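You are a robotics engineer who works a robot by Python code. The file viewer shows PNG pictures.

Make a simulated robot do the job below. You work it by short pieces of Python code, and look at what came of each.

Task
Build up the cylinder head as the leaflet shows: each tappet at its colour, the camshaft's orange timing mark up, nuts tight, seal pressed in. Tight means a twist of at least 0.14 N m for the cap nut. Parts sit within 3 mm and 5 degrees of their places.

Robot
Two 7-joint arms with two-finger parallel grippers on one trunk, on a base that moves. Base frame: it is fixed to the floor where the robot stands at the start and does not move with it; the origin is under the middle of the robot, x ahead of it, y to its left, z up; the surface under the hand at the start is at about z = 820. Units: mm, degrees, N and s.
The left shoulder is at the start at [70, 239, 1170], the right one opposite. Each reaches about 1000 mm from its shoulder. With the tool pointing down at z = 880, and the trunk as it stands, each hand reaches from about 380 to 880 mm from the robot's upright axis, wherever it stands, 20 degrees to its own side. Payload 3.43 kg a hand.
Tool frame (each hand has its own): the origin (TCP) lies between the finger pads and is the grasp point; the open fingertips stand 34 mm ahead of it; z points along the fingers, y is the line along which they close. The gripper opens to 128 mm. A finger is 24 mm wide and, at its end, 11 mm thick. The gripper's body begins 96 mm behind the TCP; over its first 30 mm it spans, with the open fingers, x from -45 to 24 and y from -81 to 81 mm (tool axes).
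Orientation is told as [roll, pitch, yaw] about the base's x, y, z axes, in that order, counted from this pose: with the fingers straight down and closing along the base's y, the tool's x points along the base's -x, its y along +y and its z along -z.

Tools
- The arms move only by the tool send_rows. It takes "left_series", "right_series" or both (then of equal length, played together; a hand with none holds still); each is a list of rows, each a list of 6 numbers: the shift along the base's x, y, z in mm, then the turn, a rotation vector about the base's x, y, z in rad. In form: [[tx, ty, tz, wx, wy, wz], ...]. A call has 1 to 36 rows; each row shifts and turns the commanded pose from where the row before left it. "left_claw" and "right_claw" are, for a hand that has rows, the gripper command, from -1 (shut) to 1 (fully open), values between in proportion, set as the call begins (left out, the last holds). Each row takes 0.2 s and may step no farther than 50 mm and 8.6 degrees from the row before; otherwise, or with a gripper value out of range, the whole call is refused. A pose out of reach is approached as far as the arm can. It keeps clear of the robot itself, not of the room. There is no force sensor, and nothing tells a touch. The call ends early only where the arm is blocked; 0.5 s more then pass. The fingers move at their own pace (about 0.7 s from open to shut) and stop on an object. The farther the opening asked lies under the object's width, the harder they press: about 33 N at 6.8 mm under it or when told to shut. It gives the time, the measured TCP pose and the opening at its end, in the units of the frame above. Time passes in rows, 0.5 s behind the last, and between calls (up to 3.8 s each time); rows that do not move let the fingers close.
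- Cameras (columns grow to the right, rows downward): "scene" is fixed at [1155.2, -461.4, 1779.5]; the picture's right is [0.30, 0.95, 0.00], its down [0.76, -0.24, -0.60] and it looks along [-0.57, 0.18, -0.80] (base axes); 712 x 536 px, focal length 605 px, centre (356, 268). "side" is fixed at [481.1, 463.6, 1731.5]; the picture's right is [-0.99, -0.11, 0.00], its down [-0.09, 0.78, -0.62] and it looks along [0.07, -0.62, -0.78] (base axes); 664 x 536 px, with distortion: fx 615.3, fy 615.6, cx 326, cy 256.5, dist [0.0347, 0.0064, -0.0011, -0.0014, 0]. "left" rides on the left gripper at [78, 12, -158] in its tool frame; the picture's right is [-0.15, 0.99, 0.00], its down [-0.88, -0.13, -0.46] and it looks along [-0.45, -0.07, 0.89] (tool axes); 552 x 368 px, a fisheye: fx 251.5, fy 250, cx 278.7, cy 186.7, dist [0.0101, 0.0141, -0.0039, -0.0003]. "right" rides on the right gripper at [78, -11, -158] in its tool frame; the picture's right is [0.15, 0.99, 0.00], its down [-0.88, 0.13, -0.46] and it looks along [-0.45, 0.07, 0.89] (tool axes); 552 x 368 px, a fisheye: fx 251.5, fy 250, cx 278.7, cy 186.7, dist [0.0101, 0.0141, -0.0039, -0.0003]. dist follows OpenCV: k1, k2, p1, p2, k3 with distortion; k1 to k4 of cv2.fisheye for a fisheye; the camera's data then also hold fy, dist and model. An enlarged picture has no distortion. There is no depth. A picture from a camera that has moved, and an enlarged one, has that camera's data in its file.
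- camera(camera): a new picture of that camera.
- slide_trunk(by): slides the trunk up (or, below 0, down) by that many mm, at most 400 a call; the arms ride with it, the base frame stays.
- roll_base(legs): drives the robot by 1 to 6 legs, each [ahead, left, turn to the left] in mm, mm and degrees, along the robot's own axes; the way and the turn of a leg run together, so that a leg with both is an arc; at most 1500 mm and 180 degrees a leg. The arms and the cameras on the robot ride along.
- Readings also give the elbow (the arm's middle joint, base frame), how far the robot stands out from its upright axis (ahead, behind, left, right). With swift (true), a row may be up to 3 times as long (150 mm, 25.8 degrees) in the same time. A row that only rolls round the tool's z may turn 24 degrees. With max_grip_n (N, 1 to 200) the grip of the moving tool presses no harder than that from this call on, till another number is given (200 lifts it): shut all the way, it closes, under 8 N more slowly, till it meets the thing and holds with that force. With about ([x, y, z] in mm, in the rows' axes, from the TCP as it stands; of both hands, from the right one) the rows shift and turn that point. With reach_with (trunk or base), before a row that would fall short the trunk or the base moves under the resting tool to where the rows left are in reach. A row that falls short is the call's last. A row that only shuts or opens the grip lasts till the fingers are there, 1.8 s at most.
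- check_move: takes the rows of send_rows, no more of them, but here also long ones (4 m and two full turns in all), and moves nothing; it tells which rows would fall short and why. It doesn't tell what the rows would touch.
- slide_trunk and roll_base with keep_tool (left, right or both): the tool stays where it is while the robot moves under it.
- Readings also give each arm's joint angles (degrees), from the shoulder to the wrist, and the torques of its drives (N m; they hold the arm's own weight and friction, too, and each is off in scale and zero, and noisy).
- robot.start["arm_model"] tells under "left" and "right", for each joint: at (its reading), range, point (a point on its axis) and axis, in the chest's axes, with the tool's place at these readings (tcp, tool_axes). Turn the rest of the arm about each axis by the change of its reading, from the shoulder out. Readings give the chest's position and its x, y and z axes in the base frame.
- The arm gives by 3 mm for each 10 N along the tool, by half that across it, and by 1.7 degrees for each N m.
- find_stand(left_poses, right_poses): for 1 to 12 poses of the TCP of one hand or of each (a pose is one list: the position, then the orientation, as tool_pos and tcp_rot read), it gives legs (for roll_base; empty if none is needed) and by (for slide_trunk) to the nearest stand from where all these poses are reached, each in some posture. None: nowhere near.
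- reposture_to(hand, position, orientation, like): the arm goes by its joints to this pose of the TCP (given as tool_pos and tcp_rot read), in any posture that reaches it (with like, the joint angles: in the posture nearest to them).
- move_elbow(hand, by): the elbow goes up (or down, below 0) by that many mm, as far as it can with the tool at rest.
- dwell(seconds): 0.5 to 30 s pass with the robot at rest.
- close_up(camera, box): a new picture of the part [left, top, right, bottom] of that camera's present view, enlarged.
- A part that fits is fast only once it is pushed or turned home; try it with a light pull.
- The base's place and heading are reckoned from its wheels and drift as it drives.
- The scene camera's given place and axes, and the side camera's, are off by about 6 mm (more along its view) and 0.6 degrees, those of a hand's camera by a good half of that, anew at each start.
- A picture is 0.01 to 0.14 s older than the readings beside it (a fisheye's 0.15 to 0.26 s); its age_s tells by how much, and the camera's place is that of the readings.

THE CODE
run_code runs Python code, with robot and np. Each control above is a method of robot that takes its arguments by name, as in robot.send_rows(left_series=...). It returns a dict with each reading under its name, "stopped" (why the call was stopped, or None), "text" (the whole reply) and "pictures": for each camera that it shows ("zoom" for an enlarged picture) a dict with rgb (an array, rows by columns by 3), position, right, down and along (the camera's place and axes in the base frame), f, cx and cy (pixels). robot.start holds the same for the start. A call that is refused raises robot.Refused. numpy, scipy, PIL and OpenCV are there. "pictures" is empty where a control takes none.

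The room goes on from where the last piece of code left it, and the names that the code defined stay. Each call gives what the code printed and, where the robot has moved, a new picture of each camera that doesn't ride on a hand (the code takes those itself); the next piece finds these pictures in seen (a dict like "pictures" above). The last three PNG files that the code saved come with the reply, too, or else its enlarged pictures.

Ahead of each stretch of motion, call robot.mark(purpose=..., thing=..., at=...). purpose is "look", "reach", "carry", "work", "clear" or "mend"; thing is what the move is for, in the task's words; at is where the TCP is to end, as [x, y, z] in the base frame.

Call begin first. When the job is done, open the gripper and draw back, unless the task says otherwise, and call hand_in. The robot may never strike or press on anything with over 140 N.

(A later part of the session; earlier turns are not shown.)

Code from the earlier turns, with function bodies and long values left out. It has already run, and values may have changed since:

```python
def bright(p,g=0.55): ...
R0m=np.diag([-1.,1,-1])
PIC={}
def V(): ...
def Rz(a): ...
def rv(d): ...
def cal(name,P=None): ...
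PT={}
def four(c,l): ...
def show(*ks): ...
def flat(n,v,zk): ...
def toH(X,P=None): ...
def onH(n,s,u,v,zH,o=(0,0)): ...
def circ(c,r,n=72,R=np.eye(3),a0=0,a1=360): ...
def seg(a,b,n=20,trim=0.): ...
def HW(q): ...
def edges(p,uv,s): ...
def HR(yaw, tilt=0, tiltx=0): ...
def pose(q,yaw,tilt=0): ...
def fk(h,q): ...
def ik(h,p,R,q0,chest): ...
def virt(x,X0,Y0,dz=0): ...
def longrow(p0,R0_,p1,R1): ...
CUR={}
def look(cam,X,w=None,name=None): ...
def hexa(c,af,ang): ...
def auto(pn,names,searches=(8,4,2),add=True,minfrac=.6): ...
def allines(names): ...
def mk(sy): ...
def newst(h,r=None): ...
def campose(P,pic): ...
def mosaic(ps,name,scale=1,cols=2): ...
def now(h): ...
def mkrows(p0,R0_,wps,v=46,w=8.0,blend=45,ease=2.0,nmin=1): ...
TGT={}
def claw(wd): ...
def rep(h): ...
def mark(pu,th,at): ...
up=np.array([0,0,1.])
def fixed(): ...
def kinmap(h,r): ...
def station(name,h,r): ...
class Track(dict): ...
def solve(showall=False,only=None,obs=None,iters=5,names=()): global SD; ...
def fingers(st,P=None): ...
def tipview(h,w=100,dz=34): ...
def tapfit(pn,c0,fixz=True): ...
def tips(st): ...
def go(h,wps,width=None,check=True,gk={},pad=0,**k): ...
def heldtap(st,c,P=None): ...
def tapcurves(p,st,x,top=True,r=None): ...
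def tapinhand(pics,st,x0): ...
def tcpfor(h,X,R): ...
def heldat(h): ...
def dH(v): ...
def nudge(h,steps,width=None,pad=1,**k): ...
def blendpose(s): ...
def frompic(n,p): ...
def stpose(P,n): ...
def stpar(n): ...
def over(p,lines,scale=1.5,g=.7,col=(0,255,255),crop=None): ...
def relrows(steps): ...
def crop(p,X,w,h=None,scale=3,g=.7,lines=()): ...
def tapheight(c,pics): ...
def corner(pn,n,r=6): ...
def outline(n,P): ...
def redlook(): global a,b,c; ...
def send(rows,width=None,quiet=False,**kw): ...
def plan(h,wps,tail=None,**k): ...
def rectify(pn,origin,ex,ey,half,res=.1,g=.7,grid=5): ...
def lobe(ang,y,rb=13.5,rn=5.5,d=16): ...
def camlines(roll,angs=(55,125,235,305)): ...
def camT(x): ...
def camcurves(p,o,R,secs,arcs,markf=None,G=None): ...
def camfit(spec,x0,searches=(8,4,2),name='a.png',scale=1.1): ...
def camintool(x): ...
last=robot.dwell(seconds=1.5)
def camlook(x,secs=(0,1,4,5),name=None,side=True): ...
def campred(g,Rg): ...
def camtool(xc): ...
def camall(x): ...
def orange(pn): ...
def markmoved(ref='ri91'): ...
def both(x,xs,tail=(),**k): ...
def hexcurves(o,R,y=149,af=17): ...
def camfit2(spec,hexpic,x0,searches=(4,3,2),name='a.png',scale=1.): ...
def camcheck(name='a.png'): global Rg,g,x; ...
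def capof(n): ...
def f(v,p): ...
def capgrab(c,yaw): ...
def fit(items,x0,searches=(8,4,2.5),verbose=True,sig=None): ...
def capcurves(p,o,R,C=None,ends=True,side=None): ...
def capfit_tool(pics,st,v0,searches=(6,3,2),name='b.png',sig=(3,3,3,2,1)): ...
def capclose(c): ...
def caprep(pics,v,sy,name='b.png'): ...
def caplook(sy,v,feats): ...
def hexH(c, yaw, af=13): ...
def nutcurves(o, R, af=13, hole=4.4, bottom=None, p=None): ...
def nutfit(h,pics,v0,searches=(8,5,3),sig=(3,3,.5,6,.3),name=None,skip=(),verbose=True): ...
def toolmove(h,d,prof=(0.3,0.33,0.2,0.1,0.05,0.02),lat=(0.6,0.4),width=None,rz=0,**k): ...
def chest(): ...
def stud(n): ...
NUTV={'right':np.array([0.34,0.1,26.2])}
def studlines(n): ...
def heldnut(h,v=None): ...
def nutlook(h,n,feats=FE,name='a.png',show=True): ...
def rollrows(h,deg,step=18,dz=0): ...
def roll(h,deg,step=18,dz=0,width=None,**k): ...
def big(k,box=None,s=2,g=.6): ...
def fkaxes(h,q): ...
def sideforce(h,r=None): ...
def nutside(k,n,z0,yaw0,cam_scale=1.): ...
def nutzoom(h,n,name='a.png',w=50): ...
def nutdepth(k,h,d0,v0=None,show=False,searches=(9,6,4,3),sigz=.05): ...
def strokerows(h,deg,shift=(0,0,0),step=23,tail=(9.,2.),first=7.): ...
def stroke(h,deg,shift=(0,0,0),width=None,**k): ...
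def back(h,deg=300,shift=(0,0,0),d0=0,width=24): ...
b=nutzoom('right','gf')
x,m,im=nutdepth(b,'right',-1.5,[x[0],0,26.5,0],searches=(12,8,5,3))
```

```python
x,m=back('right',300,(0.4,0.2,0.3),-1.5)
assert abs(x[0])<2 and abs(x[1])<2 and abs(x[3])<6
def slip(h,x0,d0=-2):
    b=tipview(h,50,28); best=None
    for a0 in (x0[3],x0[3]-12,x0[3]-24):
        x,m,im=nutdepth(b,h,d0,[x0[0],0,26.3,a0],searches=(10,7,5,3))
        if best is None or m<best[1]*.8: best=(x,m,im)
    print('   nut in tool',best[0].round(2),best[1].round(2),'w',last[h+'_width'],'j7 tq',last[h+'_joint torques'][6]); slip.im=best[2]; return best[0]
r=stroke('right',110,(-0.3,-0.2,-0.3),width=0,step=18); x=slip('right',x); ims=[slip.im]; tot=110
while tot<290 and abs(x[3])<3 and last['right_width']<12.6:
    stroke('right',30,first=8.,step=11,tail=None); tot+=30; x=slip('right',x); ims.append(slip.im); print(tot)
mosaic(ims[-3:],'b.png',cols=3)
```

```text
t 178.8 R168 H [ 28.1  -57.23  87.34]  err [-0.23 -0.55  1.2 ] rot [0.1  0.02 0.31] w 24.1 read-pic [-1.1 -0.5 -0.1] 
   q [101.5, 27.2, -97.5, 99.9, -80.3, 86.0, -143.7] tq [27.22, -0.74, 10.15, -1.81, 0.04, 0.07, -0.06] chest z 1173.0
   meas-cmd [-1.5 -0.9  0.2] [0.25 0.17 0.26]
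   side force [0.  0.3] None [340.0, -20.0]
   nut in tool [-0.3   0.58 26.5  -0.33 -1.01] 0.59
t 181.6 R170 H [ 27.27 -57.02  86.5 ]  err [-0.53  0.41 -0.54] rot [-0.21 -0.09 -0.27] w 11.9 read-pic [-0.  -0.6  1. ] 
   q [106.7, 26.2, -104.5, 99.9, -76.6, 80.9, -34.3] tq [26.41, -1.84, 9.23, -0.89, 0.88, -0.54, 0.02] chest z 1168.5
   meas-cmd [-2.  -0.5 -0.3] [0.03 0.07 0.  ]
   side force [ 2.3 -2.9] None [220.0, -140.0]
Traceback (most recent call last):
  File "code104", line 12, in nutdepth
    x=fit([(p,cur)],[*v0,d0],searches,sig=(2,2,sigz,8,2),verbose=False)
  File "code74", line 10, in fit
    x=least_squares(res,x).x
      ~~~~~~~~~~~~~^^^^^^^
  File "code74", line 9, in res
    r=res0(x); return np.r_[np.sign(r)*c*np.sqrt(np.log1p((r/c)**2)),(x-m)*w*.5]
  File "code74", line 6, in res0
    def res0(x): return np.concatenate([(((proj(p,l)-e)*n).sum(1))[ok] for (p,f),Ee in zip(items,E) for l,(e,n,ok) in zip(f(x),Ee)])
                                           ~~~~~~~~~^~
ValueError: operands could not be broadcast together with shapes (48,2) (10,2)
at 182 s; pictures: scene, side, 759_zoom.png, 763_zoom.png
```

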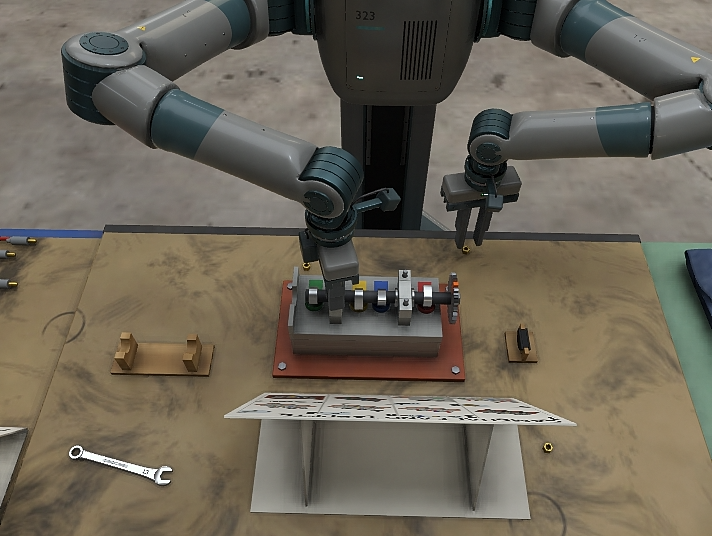

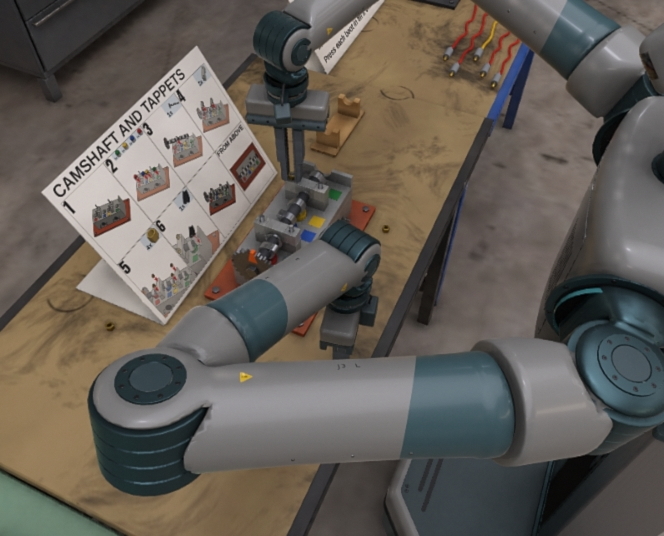

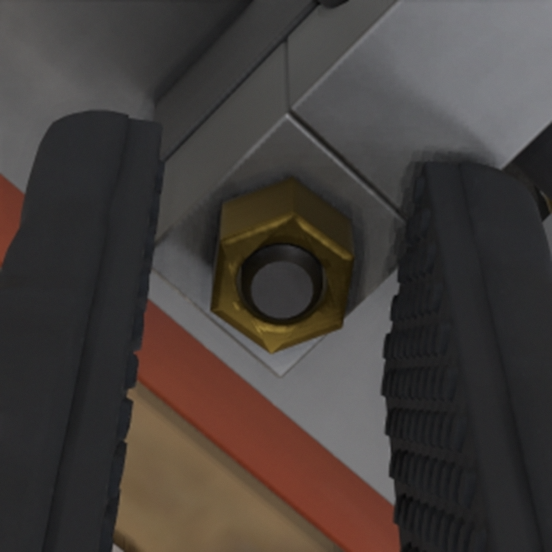

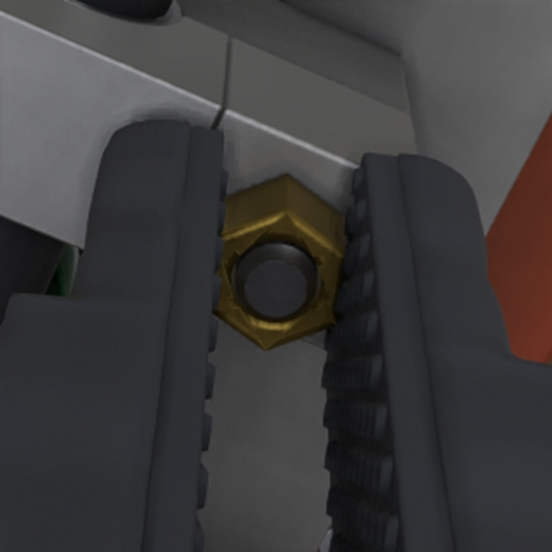

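```python
def nutdepth(k,h,d0,v0=None,show=False,searches=(9,6,4,3),sigz=.05):
    p=cal(k); st=PIC[k]['st']; o,R=stpose(V(),st); v0=[.3,.1,26.,0] if v0 is None else v0
    def cur(x):
        c=o+R@x[:3]; Rn=R@rv([0,0,x[3]])@np.diag([-1.,1,-1]); L,q=nutcurves(c,Rn,13); L2,q2=nutcurves(c+R[:,2]*10,Rn,13)
        return [L2[2],L2[3],L[0],L[5],circ(c+R[:,2]*x[4],2.85,48,R)]
    x=fit([(p,cur)],[*v0,d0],searches,sig=(2,2,sigz,8,2),verbose=False)
    return x,fit.med,over(p,cur(x),1.)
x=slip('right',np.array([0,0,26.3,0])); ims=[slip.im]; tot=110
while tot<290 and abs(x[3])<3 and last['right_width']<12.5:
    stroke('right',30,first=8.,step=11,tail=None); tot+=30; x=slip('right',x); ims.append(slip.im); print(tot)
mosaic(ims[-3:],'b.png',cols=3)
```

```text
nut in tool [-0.00e+00  1.00e-02  2.63e+01  4.00e-02 -2.12e+00] 0.42 w 11.9 j7 tq 0.02
t 182.8 R172 H [ 27.73 -56.64  86.51]  err [0.45 0.38 0.01] rot [-0.01 -0.02  0.08] w 11.9 read-pic [-1.1 -1.   0.8] 
   q [108.5, 25.7, -107.2, 99.8, -75.0, 78.8, -5.1] tq [27.07, -0.91, 9.61, -2.02, 0.11, -0.28, 0.02] chest z 1168.4
   meas-cmd [-1.6 -0.2 -0.3] [0.01 0.05 0.09]
   side force [-0.1 -1.1] None [190.0, -170.0]
   nut in tool [-1.00e-02  2.00e-02  2.63e+01  1.20e-01 -2.23e+00] 0.33 w 11.9 j7 tq 0.02
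140
t 184.0 R174 H [ 27.95 -56.72  86.69]  err [ 0.23 -0.07  0.18] rot [ 0.02  0.16 -0.12] w 11.9 read-pic [-1.5 -0.7  0.3] 
   q [110.5, 25.0, -110.3, 99.6, -73.2, 76.5, 24.2] tq [25.67, -2.21, 8.98, -2.34, 0.2, -0.73, 0.05] chest z 1169.0
   meas-cmd [-1.3 -0.3 -0.1] [ 0.03  0.21 -0.02]
   side force [-0.4 -2.8] None [170.0, -200.0]
   nut in tool [ 0.1  -0.15 26.3   0.25 -2.16] 1.35 w 11.9 j7 tq 0.05
170
t 185.1 R176 H [ 28.45 -55.67  86.04]  err [ 0.49  1.05 -0.65] rot [-0.06 -0.04  0.17] w 11.9 read-pic [-0.1  0.1 -0. ] 
   q [112.7, 24.1, -113.7, 99.6, -71.2, 73.9, 53.3] tq [24.93, -2.58, 9.4, -2.36, 0.4, -0.98, -0.05] chest z 1169.1
   meas-cmd [-0.8  0.8 -0.8] [-0.03  0.17  0.16]
   side force [-0.1 -3.9] None [140.0, -230.0]
   nut in tool [ 1.00e-02  5.00e-02  2.63e+01 -6.00e-02 -2.56e+00] 0.91 w 11.9 j7 tq -0.05
200
t 186.4 R178 H [ 28.24 -55.32  86.65]  err [-0.2   0.34  0.61] rot [0.02 0.02 0.16] w 11.9 read-pic [ 0.  -0.5 -1.2] 
   q [114.5, 23.5, -116.4, 99.7, -69.5, 71.7, 82.3] tq [26.73, -0.64, 9.39, -3.34, 0.29, -0.35, 0.05] chest z 1169.1
   meas-cmd [-1.   1.1 -0.2] [-0.02  0.18  0.32]
   side force [ 0.4 -1.6] None [110.0, -250.0]
   nut in tool [-0.03  0.07 26.3   0.22 -2.56] 0.96 w 11.9 j7 tq 0.05
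230
t 187.6 R180 H [ 28.44 -55.47  85.66]  err [ 0.2  -0.14 -0.98] rot [ 0.08 -0.22  0.51] w 12.9 read-pic [-0.3 -0.2  0.3] 
   q [117.5, 22.1, -120.8, 99.9, -66.7, 68.0, 110.4] tq [26.89, -0.74, 8.98, -4.02, 0.17, -0.42, 0.26] chest z 1168.6
   meas-cmd [-0.8  1.  -1.2] [ 0.06 -0.04  0.84]
   side force [-0.2 -1.6] None [80.0, -280.0]
   nut in tool [ -0.24   0.23  26.3  -10.62  -1.73] 1.04 w 12.9 j7 tq 0.26
260
at 188 s; pictures: scene, side, b.png
```

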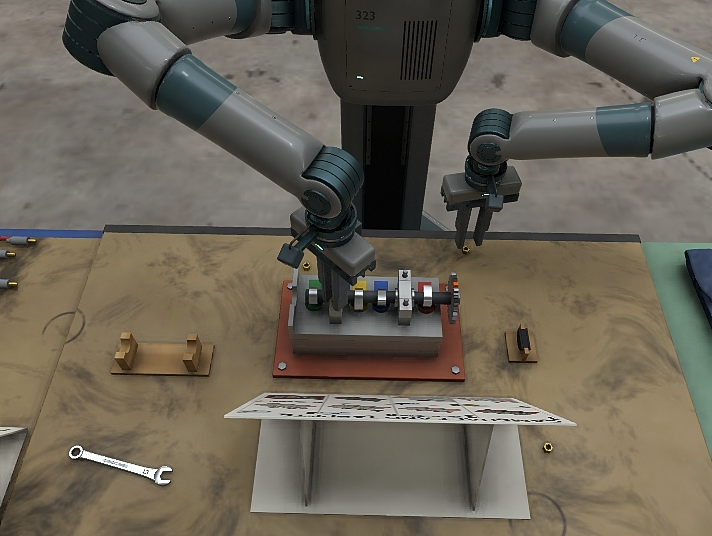

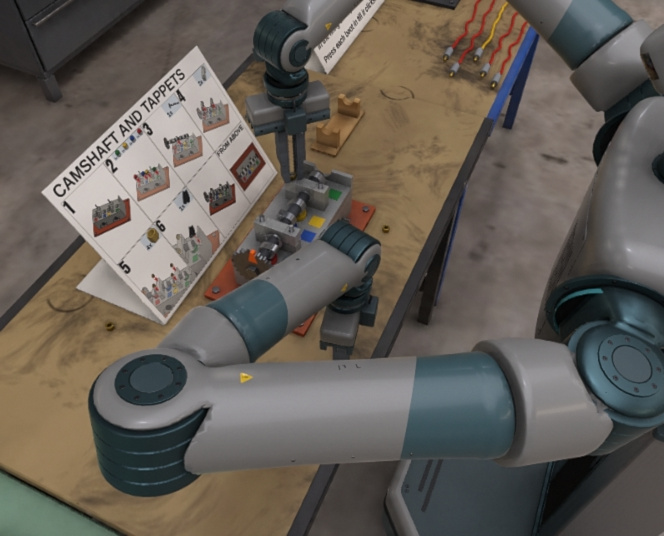

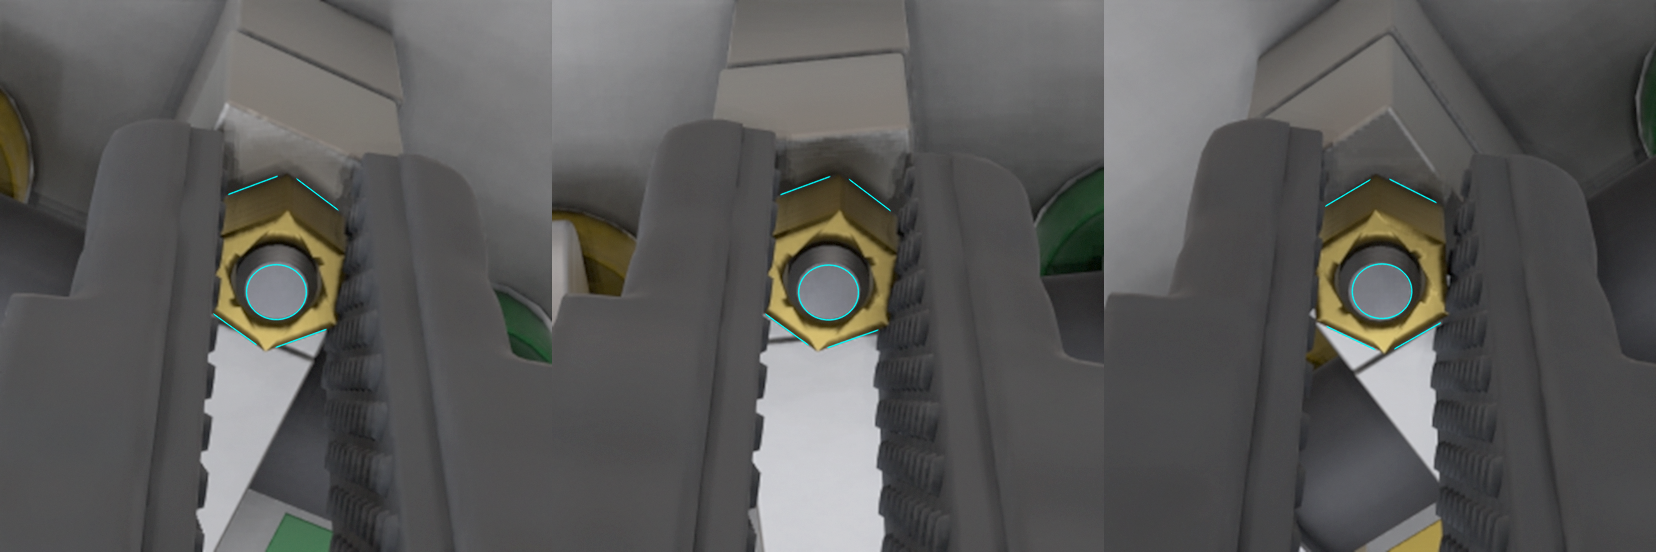

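```python
def tq7(h,n=8):
    T=np.array([robot.camera(camera=h)[h+'_joint torques'] for _ in range(n)]); print('j7',T[:,6].round(2),'mean',T[:,6].mean().round(3)); return T
T=tq7('right'); T=tq7('left',4)
print(robot.camera(camera='right')['t'])
```

```text
Traceback (most recent call last):
  File "code113", line 3, in <module>
    T=tq7('right'); T=tq7('left',4)
  File "code113", line 2, in tq7
    T=np.array([robot.camera(camera=h)[h+'_joint torques'] for _ in range(n)]); print('j7',T[:,6].round(2),'mean',T[:,6].mean().round(3)); return T
                ~~~~~~~~~~~~~~~~~~~~~~^^^^^^^^^^^^^^^^^^^^
KeyError: 'right_joint torques'
at 188 s; pictures: none, as the robot has not moved
```

```python
stroke('right',7,first=7.,tail=None); x=slip('right',x); mosaic([slip.im],'b.png',cols=1)
```

```text
t 188.3 R182 H [ 28.78 -56.39  85.73]  err [ 0.34 -0.92  0.07] rot [-0.23  0.31 -0.5 ] w 13.7 read-pic [0.3 1.3 0.2] 
   q [117.9, 21.6, -121.6, 99.4, -65.8, 67.7, 117.2] tq [26.23, -1.37, 8.79, -4.2, 0.09, -0.89, 0.21] chest z 1168.7
   meas-cmd [-0.5  0.  -1.1] [-0.17  0.27  0.34]
   side force [-1.2 -3.1] None [70.0, -290.0]
   nut in tool [-3.500e-01  1.000e-02  2.630e+01 -1.843e+01 -1.880e+00] 0.57 w 13.7 j7 tq 0.21
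at 188 s; pictures: scene, side, b.png
```

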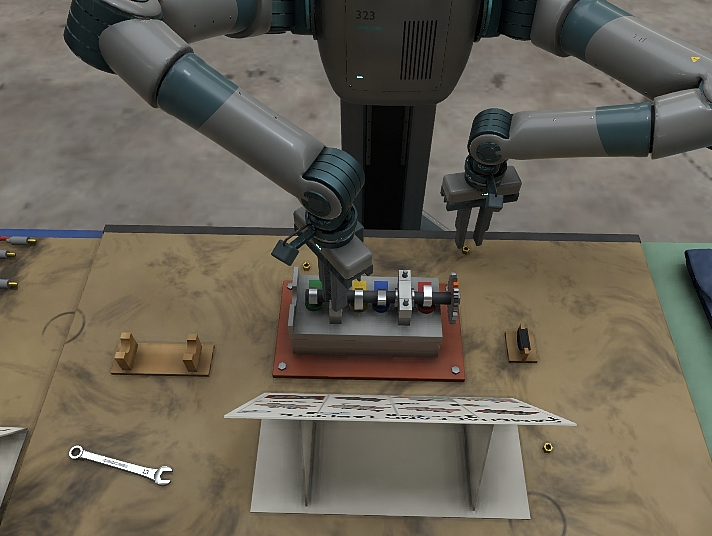

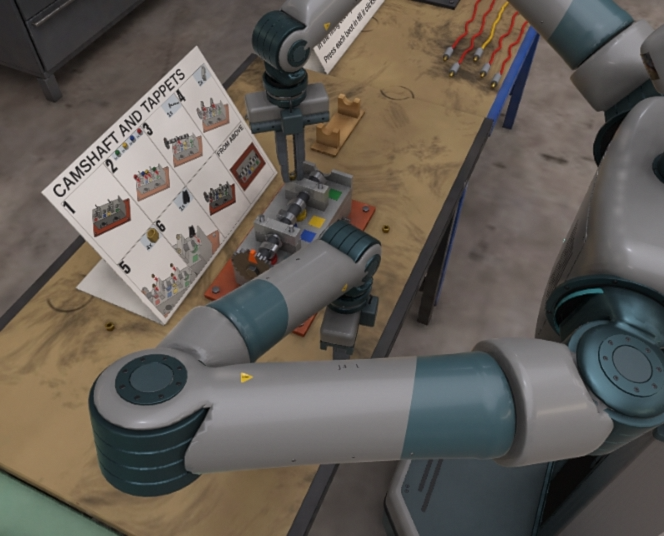

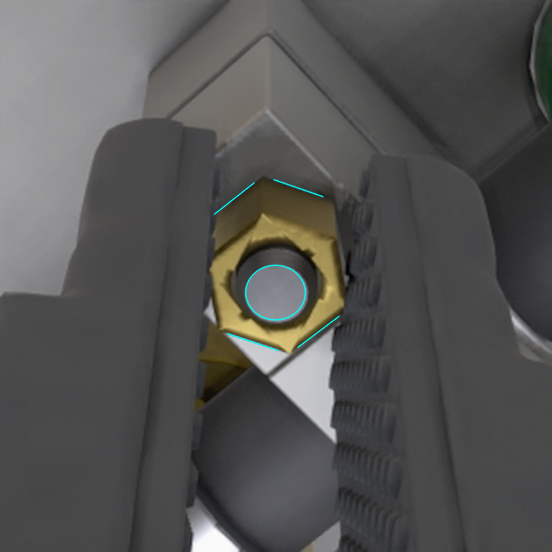

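```python
def both(rl,rr,width=None,lead_l=0,lead_r=0,**k):
    Z=[0.]*6; rl=[Z]*lead_l+rl; rr=[Z]*lead_r+rr; n=max(len(rl),len(rr)); rl=rl+[Z]*(n-len(rl)); rr=rr+[Z]*(n-len(rr))
    c=robot.check_move(left_series=rl,right_series=rr)
    if 'every row is in reach' not in c['text'] or 'short' in c['text']: raise RuntimeError('NOT MOVED '+c['text'])
    return send({'left':rl,'right':rr},width,**k)
def toolrows(h,d,prof=(0.3,0.33,0.2,0.1,0.05,0.02),lat=(0.6,0.4),rz=0):
    p,R=now(h); dv=R@np.array(d,float); dz=np.array([0,0,dv[2]]); dl=dv-dz; prof=np.array(prof)/sum(prof); la=np.zeros(len(prof)); la[:len(lat)]=lat
    TGT[h]=(p+dv,Rz(rz)@R)
    return [[*map(float,dz*a+dl*b),0.,0.,float(np.radians(rz)*b)] for a,b in zip(prof,la)]
def nutonbench(h,n,show=None):
    X=PT[n](V()); a=look(h,X,60); p,R=now(h); v0=[*(R.T@(X-p)),0,12.2]; print('   expected',np.round(v0,2))
    v,im=nutfit(h,[a],v0,(14,10,6,4)); nutonbench.im=im[0]; return v
def yawH(h):
    R=Rz(-V()['H'][3])@now(h)[1]@R0m.T; return np.degrees(np.arctan2(R[1,0],R[0,0]))
print(yawH('right'))
fixed(); vl=nutonbench('left','n3')
p,R=now('right'); q=toH(p); y0=yawH('right')-360; c2=toH(PT['n2'](V())); y1=25.1-120
mark('clear','cap nut',p+up*40)
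send({'right':[[0.]*6]},{'right':26},quiet=True)
mark('reach','cap nut',HW(c2+[0,0,26.3]))
rr=plan('right',[(HW(q+[0,0,22]),None,8),(HW(q+[-15,-6,50]),HR(y0+20),25),(HW([-110,-112,125]),HR(y0+75)),(HW(c2+[0,0,110]),HR(y1-8)),(HW(c2+[0,0,54]),HR(y1))],tail=(5,3,1.5,.5))
rl=toolrows('left',[vl[0]*.7,vl[1]*.7,vl[2]-26.6])
print(len(rr)); r=both(rl,rr,lead_l=len(rr)-len(rl)-1)
fixed(); vl=nutonbench('left','n3'); i1=nutonbench.im; vr=nutonbench('right','n2')
mosaic([i1,nutonbench.im,bright(cal(look('side',HW([28,-57,55]),60)),.7)],'a.png',cols=3)
```

```text
128.27997333200832
   expected [-1.45 -0.51 53.2   0.   12.2 ]
  fit [-1.04, 0.31, 53.3, -0.65, 11.58] n 57 med 0.52
24
t 195.0 L185 H [-186.4   189.94  -47.13]  err [-1.23 -0.82  1.31] rot [ 0.   -0.04  0.03] w 25.2 read-pic [-1.8  2.9  1. ] 
   q [97.6, 35.7, -115.0, 140.3, -102.0, 72.4, 117.2] tq [19.74, -0.41, 7.77, 0.08, 0.0, 0.23, 0.02] chest z 1171.4
t 195.0 R186 H [-139.39 -125.19  -21.05]  err [-1.31 -1.48 -0.04] rot [-0.33 -0.2  -0.09] w 25.6 read-pic [ 0.1 -1.2 -0.3] 
   q [103.7, 38.0, -116.3, 134.2, -94.9, 70.2, 9.5] tq [20.16, -0.75, 7.62, -0.02, 0.09, -0.1, 0.02] chest z 1171.4
   meas-cmd [-2.1  3.5 -0.5] [0.22 0.43 0.1 ]
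   meas-cmd [-0.5 -0.3 -1. ] [-0.1  -0.22  0.09]
   expected [ 0.29  0.21 27.89  0.   12.2 ]
  fit [0.41, 0.5, 27.94, -0.29, 11.89] n 60 med 0.33
   expected [ 1.88  0.96 53.96  0.   12.2 ]
  fit [2.4, 0.96, 53.96, 1.43, 12.19] n 60 med 0.21
at 195 s; pictures: scene, side, a.png
```

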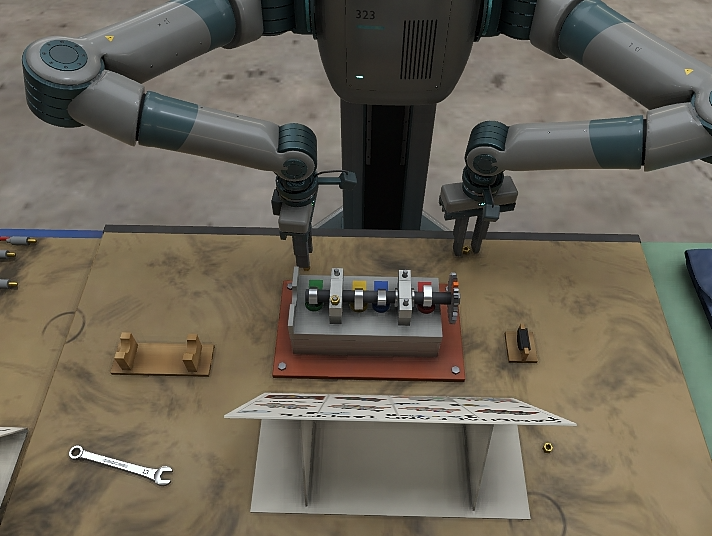

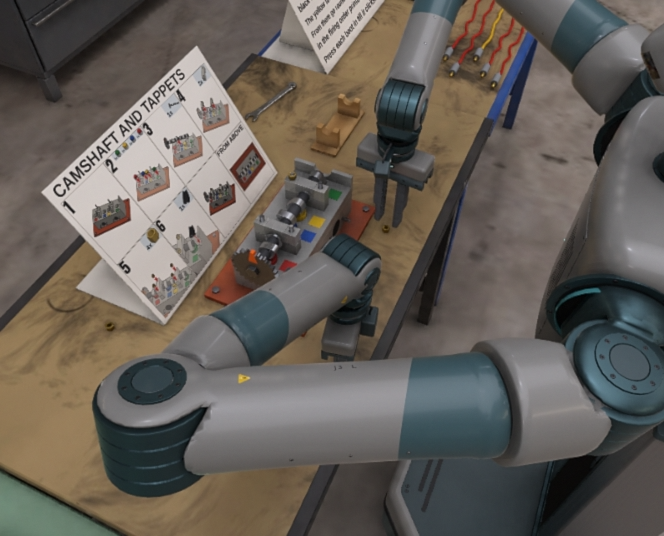

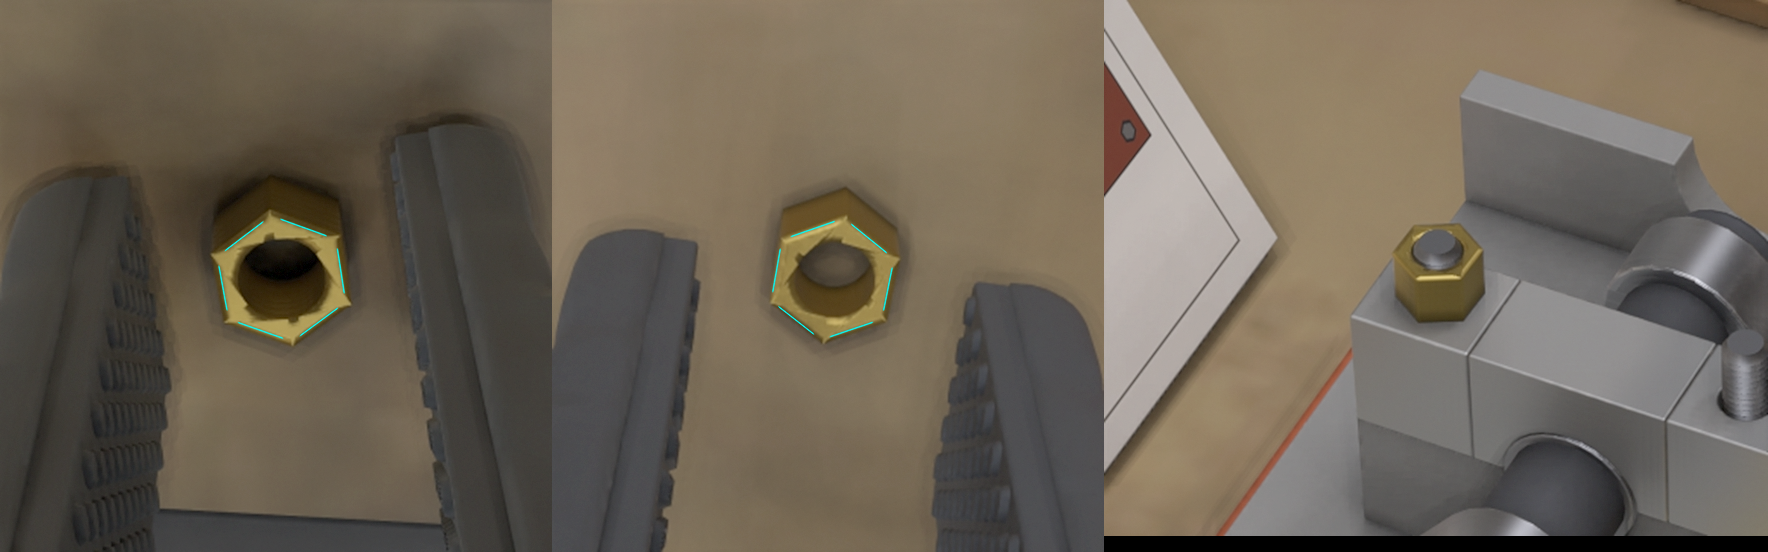

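```python
send({'left':[[0.]*6]},{'left':0})
def heldfit(h,z):
    b=tipview(h,50,28); p=cal(b); o,R=now(h)
    def cur(x):
        c=o+R@x[:3]; Rn=R@rv([0,0,x[3]])@np.diag([-1.,1,-1]); L,q=nutcurves(c,Rn,13); L2,q2=nutcurves(c+R[:,2]*10,Rn,13)
        return [L2[2],L2[3],L[0],L[5]]
    x=fit([(p,cur)],[0.3,0,z,0],(12,8,5,3),sig=(2,.5,.05,8)); heldfit.im=over(p,cur(x),1.); return x
zz=toH(now('left')[0])[2]+75.04; print(zz); x=heldfit('left',(zz+vl[2])/2); NUTV['left']=x[:3]
fixed(); s2=look('scene',PT['n3'](V()),50); mosaic([heldfit.im,over(cal(s2),fingers(CUR['left'])+heldnut('left'),1.)],'a.png',cols=2)
S=stud('rn')
for y in(240,250,260): print(y,ik('left',HW(S+[0,0,42]),HR(y),np.array(last['left_joint angles']),chest()))
```

```text
t 195.5 L187 H [-186.38  189.93  -46.93]  err [-1.21 -0.84  1.5 ] rot [-0.01  0.04  0.03] w 12.2 read-pic [-1.8  2.9  1. ] 
   q [97.6, 35.7, -115.0, 140.3, -101.9, 72.4, 117.2] tq [20.68, -0.06, 7.7, 0.35, 0.18, 0.19, -0.01] chest z 1171.4
   meas-cmd [-2.1  3.5 -0.3] [0.21 0.51 0.1 ]
28.106752746585286
  fit [1.07, 0.08, 28.03, -0.88] n 40 med 0.93
240 (array([ 108.,   18., -102.,  104.,  -75.,   80.,  143.]), np.float64(0.0))
250 (array([ 109.,   18., -103.,  104.,  -74.,   79.,  153.]), np.float64(0.0))
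260 (array([ 109.,   18., -104.,  104.,  -74.,   79.,  162.]), np.float64(0.0))
at 196 s; pictures: scene, side, a.png
```

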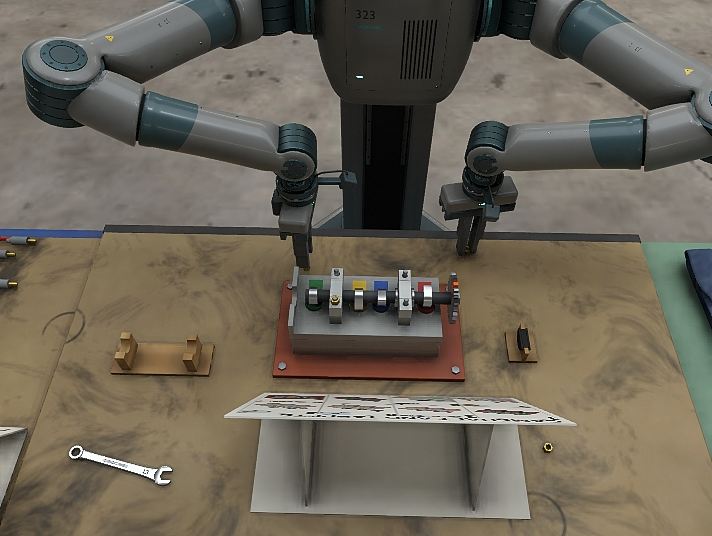

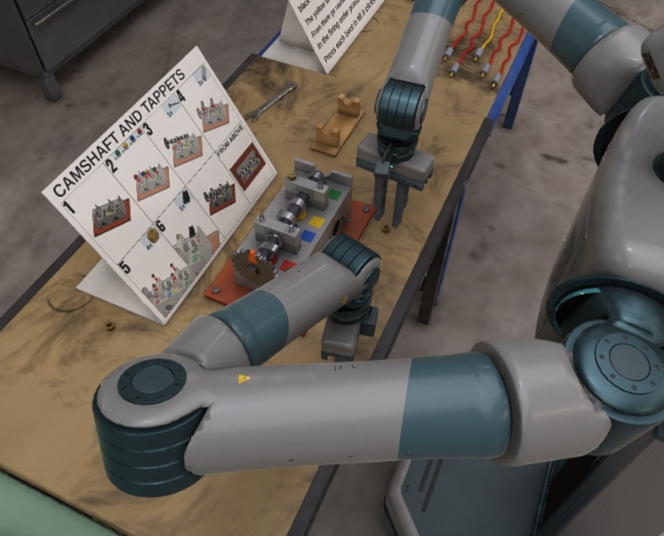

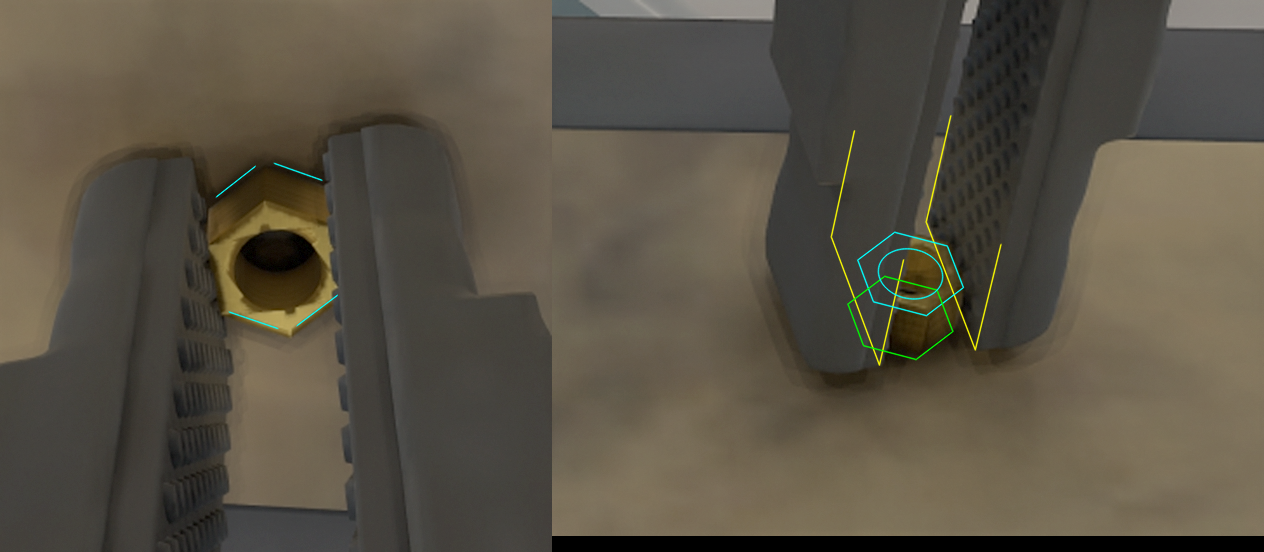

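```python
NUTV['left']=np.array([0.6,0.05,27.7])
Rt=HR(252); T=HW(S+[0,0,16.5])-Rt@NUTV['left']; q=toH(now('left')[0])
mark('carry','cap nut',T-up*14)
rl=plan('left',[(HW([q[0],q[1],70]),HR(200)),(HW([-110,125,150]),HR(230)),(T+up*28,Rt,22),(T,Rt)],tail=(5,3,1.5,.5))
rr=toolrows('right',[vr[0]*.75,vr[1]*.7,vr[2]-26.6],rz=-vr[3]*.6)
r=both(rl,rr)
d=nutlook('left','rn',['sq_r','sq_b','bolt_rn','bolt_rf'])
x=heldfit('left',27.7); vr=nutonbench('right','n2'); mosaic([heldfit.im,nutonbench.im],'b.png',cols=2)
```

```text
t 199.8 L189 H [-27.56  56.06 104.  ]  err [ 0.65 -0.34 -1.2 ] rot [ 0.36 -0.07  0.27] w 12.1 read-pic [-1.1  1.4 -1.2] 
   q [112.8, 17.2, -107.5, 104.6, -71.1, 75.4, 153.7] tq [24.41, 1.51, 8.95, -3.33, 0.05, 0.23, -0.02] chest z 1168.2
t 199.8 R190 H [-138.51 -122.36  -47.64]  err [-0.05  1.25  0.88] rot [-0.01  0.02  0.37] w 25.6 read-pic [-0.6 -1.5  0.9] 
   q [100.9, 36.9, -118.0, 133.2, -98.8, 68.9, 11.2] tq [20.73, -1.36, 8.04, 1.09, 0.19, 0.07, -0.05] chest z 1168.2
   meas-cmd [-1.1  3.2 -1.7] [0.07 0.38 0.37]
   meas-cmd [-0.6  1.  -0.2] [-0.11 -0.2   0.47]
le238 sq_r(1.1,-0.0|1.00) sq_b(0.1,-1.4|0.25)! bolt_rn(1.0,-1.0|0.45)!
rms 0.45 of 428 outliers [('L_cam', 'tb', [-1.1, 2.5]), ('le108', 'n2', [1.7, 3.0])]
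   le238 1 rms 0.14
t 199.8 L189 H [-27.88  56.21 104.01]  err [ 0.31 -0.2  -1.17] rot [ 0.37 -0.05  0.28] w 12.1 read-pic [-1.1  1.4 -1.2] 
   q [112.8, 17.2, -107.5, 104.6, -71.1, 75.4, 153.7] tq [24.41, 1.51, 8.95, -3.33, 0.05, 0.23, -0.02] chest z 1168.2
nut bottom - stud top [0.36 0.05 5.31] tool z in H (deg) [0.05 0.37]
  fit [0.86, -0.12, 27.7, -7.09] n 40 med 1.19
   expected [-1.15  0.45 27.37  0.   12.2 ]
  fit [0.23, 0.75, 27.43, 0.99, 11.97] n 60 med 0.28
at 200 s; pictures: scene, side, a.png, b.png
```

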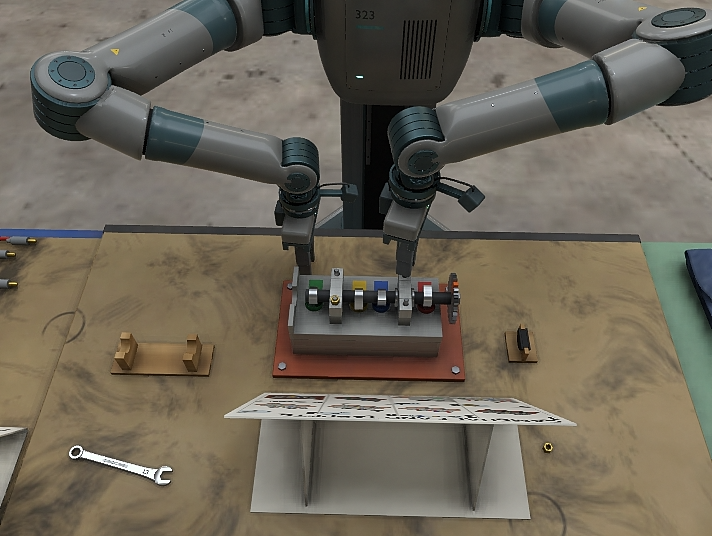

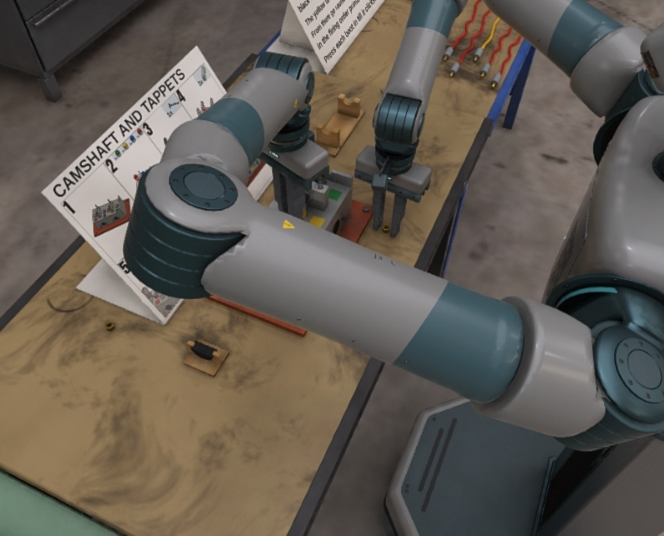

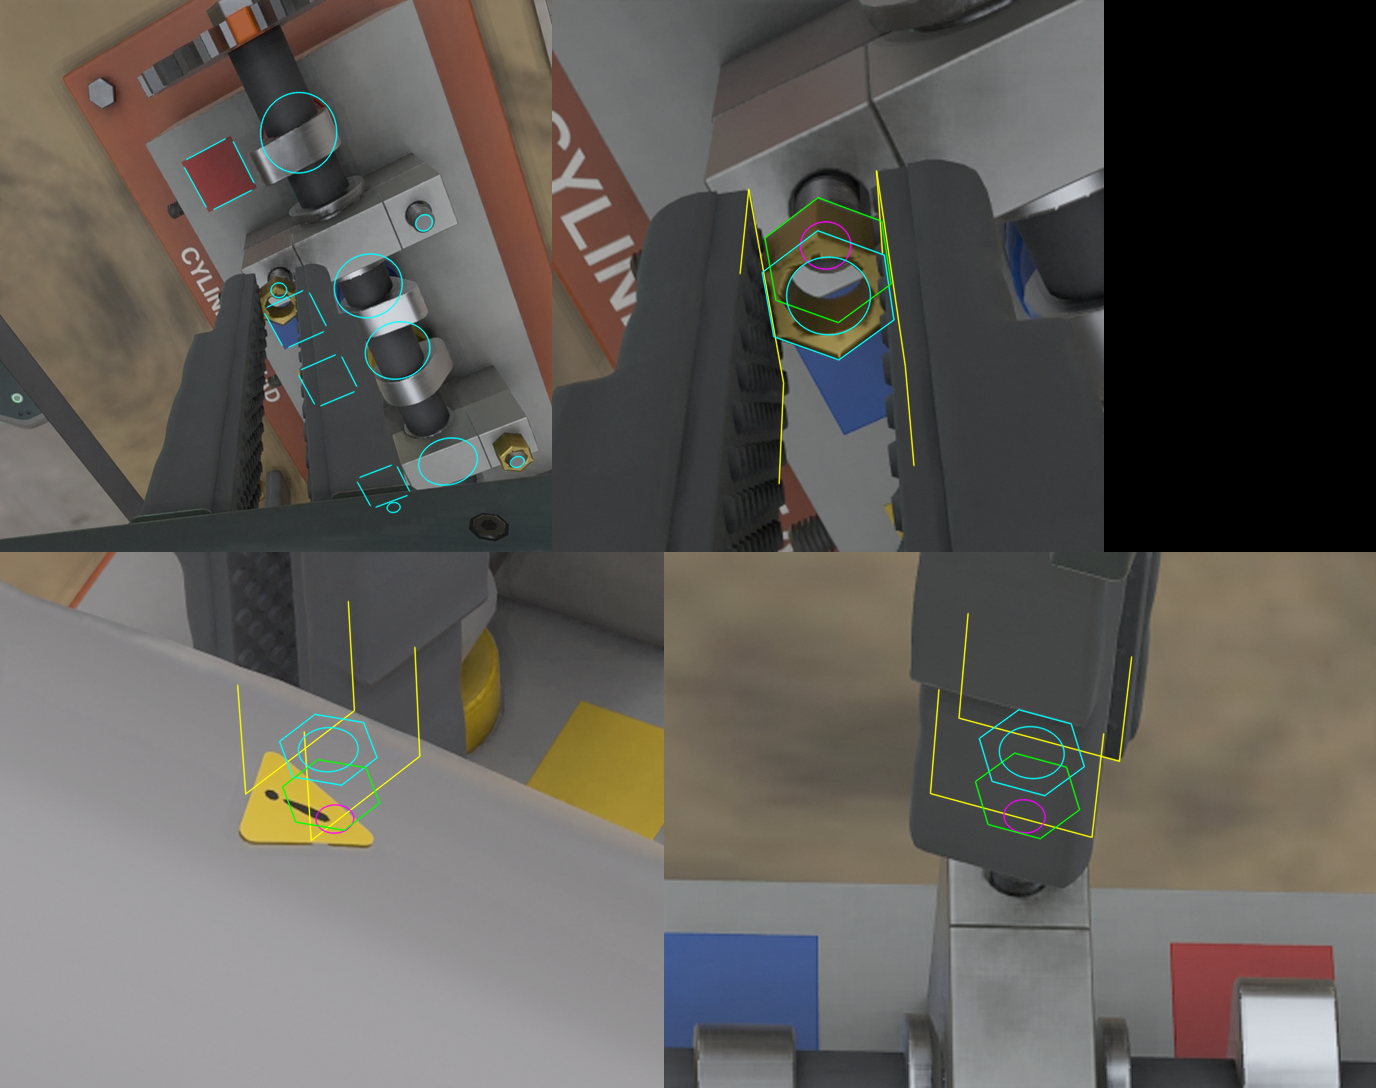

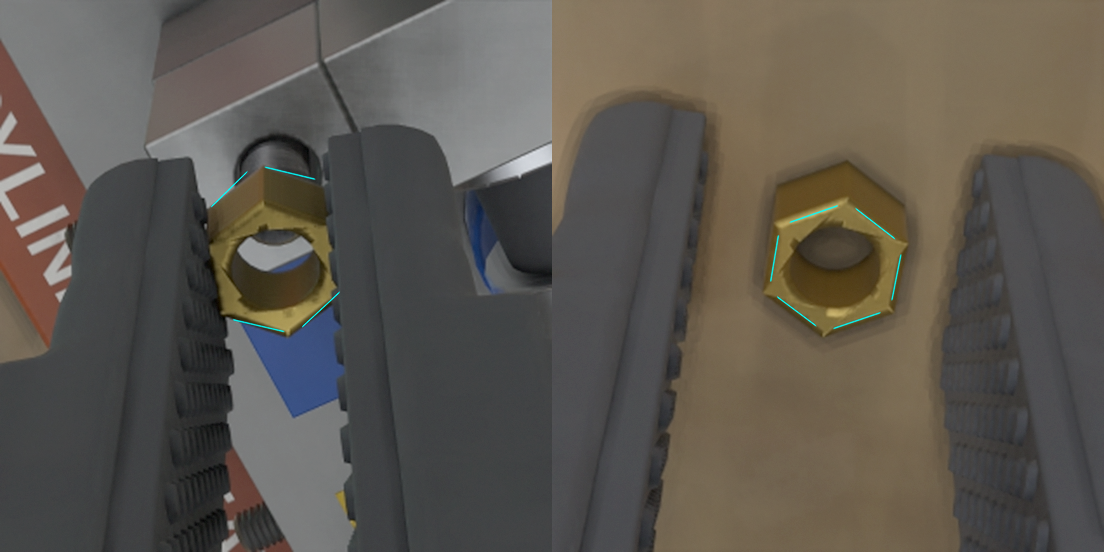

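```python
r=nudge('left',[(0,0,-2.2),(0,0,-2.0),(0,0,-0.8)],pad=0)
d=nutlook('left','rn',['sq_r','bolt_rn','stud_rf','stud_gf'])
```

```text
t 200.9 L191 H [-27.33  56.17  99.03]  err [ 0.55 -0.04  0.02] rot [ 0.03 -0.02 -0.07] w 12.1 read-pic [-0.7  1.   0.3] 
   q [112.4, 17.0, -107.8, 104.7, -71.6, 75.0, 154.0] tq [23.73, 0.58, 9.04, -3.09, -0.02, 0.15, 0.16] chest z 1168.2
   meas-cmd [-0.8  3.3 -1.6] [0.1  0.37 0.31]
le244 sq_r(2.1,-1.9|1.00) bolt_rn(1.4,-2.6|0.50)! stud_rf(2.5,-2.6|0.75) stud_gf(2.2,-2.5|0.81)
rms 0.44 of 431 outliers [('L_cam', 'tb', [-1.1, 2.4]), ('le108', 'n2', [1.7, 2.9])]
   le244 3 rms 0.21
t 200.9 L191 H [-28.39  55.92  99.43]  err [-0.48 -0.28  0.59] rot [ 0.   -0.01 -0.11] w 12.1 read-pic [-0.7  1.   0.3] 
   q [112.4, 17.0, -107.8, 104.7, -71.6, 75.0, 154.0] tq [23.73, 0.58, 9.04, -3.09, -0.02, 0.15, 0.16] chest z 1168.2
nut bottom - stud top [-0.14 -0.22  0.75] tool z in H (deg) [0.05 0.38]
at 201 s; pictures: scene, side, a.png
```

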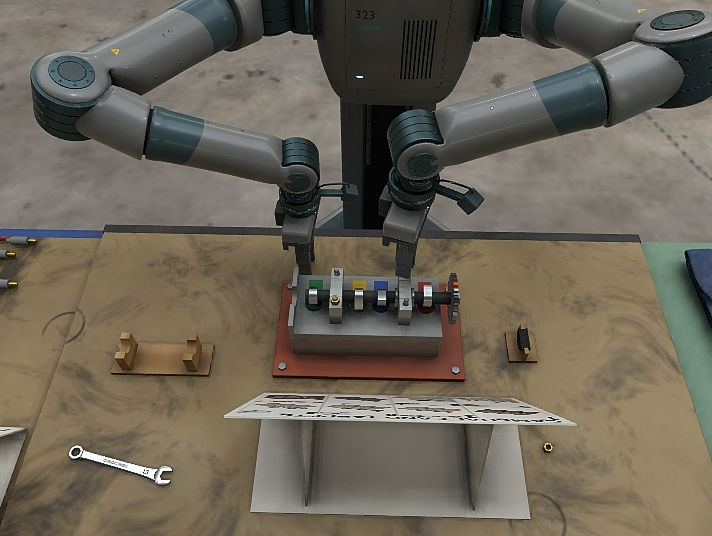

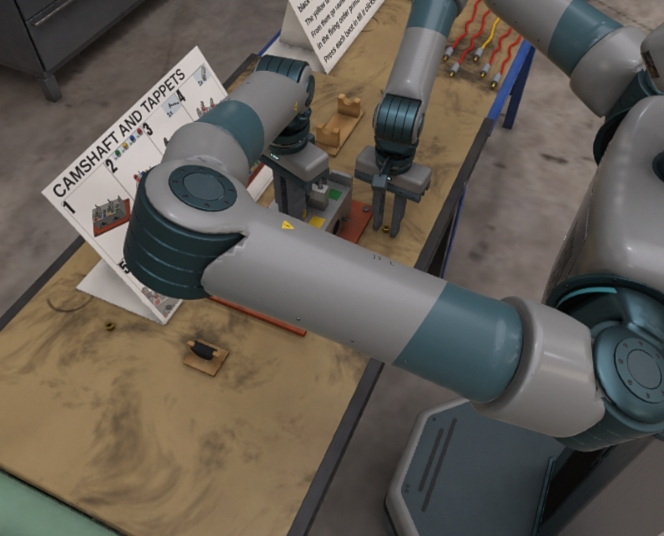

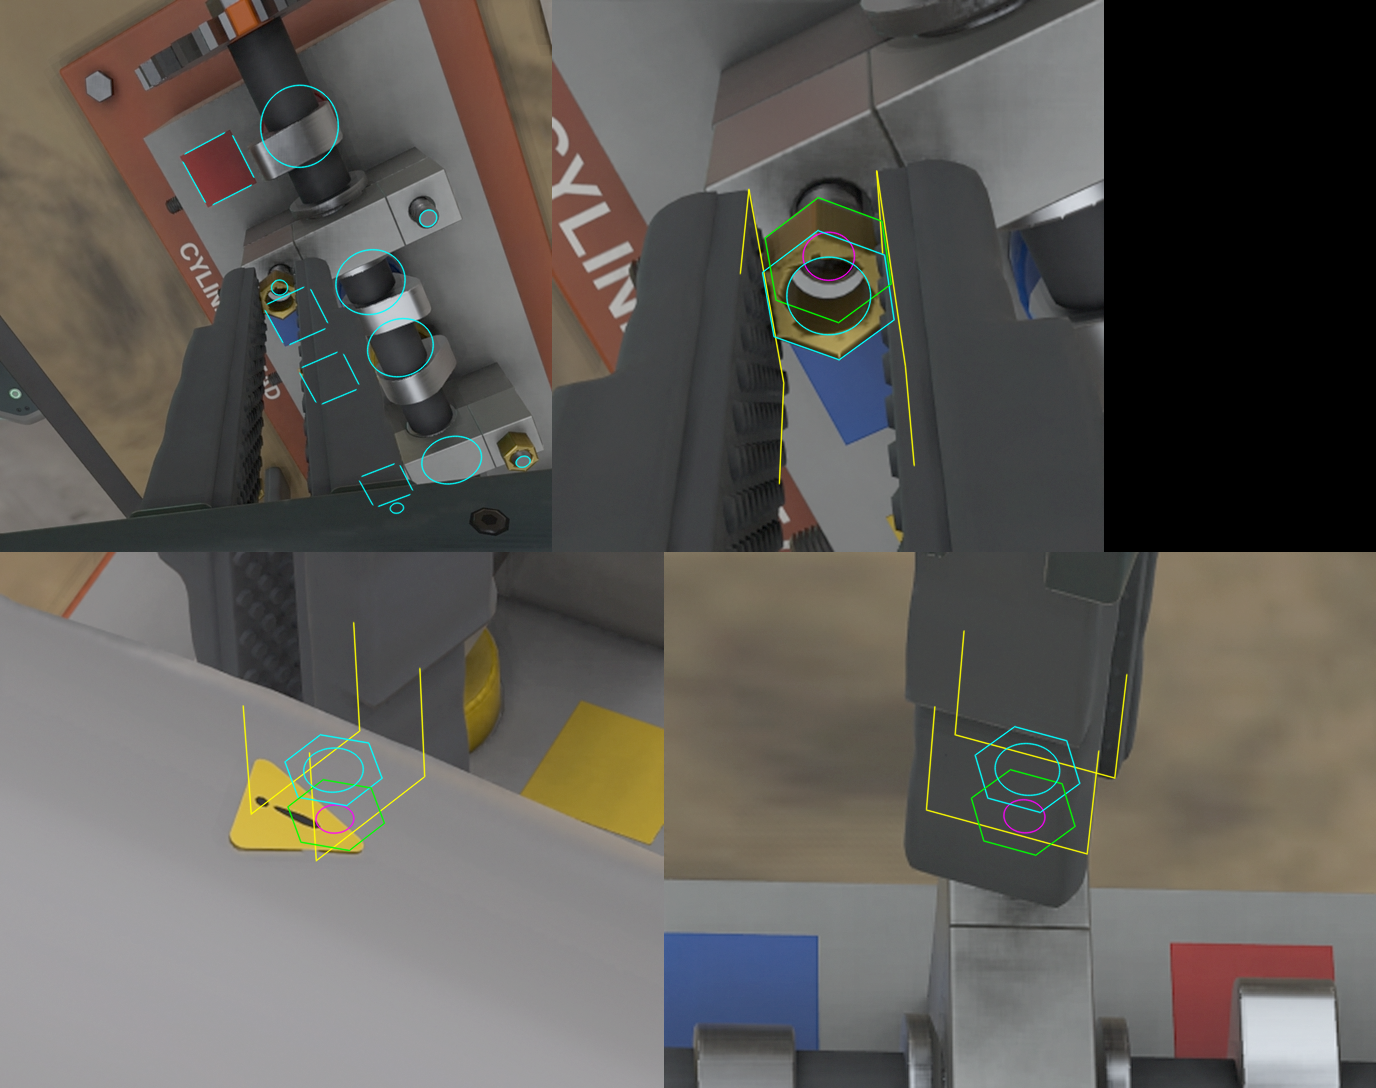

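```python
r=nudge('left',[(0.05,0.1,-2.0),(0,0,-2.8),(0,0,-2.8),(0,0,-1.7),(0,0,-0.8)],pad=0)
d=nutlook('left','rn',['sq_r','bolt_rn','stud_rf','stud_gf']); print(sideforce('left')[0].round(1))
x,m,im=nutdepth(nutlook.pics[1],'left',2.4,[.6,0,27.7,0]); print(x.round(2),m)
```

```text
t 201.9 L193 H [-27.24  56.83  91.22]  err [1.1  0.81 1.89] rot [-0.09  0.05  0.01] w 12.1 read-pic [-1.6  1.   0.8] 
   q [111.8, 17.1, -108.2, 104.9, -72.4, 74.4, 154.2] tq [22.18, 0.42, 8.22, -3.73, -0.31, 0.33, -0.06] chest z 1168.3
   meas-cmd [-0.6  4.   0.6] [-0.    0.44  0.29]
le248 sq_r(1.1,-2.8|1.00) bolt_rn(0.9,-3.5|0.40)! stud_rf(2.1,-3.7|0.75) stud_gf(2.9,-0.4|0.22)!
rms 0.44 of 433 outliers [('L_cam', 'tb', [-1.1, 2.4]), ('le108', 'n2', [1.7, 2.9])]
   le248 2 rms 0.25
t 201.9 L193 H [-28.18  56.11  91.34]  err [0.18 0.12 2.15] rot [-0.11  0.05 -0.01] w 12.1 read-pic [-1.6  1.   0.8] 
   q [111.8, 17.1, -108.2, 104.9, -72.4, 74.4, 154.2] tq [22.18, 0.42, 8.22, -3.73, -0.31, 0.33, -0.06] chest z 1168.3
nut bottom - stud top [ 0.04 -0.1  -7.34] tool z in H (deg) [-0.    0.27]
[-1.5 -0.6]
[ 0.92 -0.2  27.7  -7.55  2.36] 1.3552937943509928
at 202 s; pictures: scene, side, a.png
```

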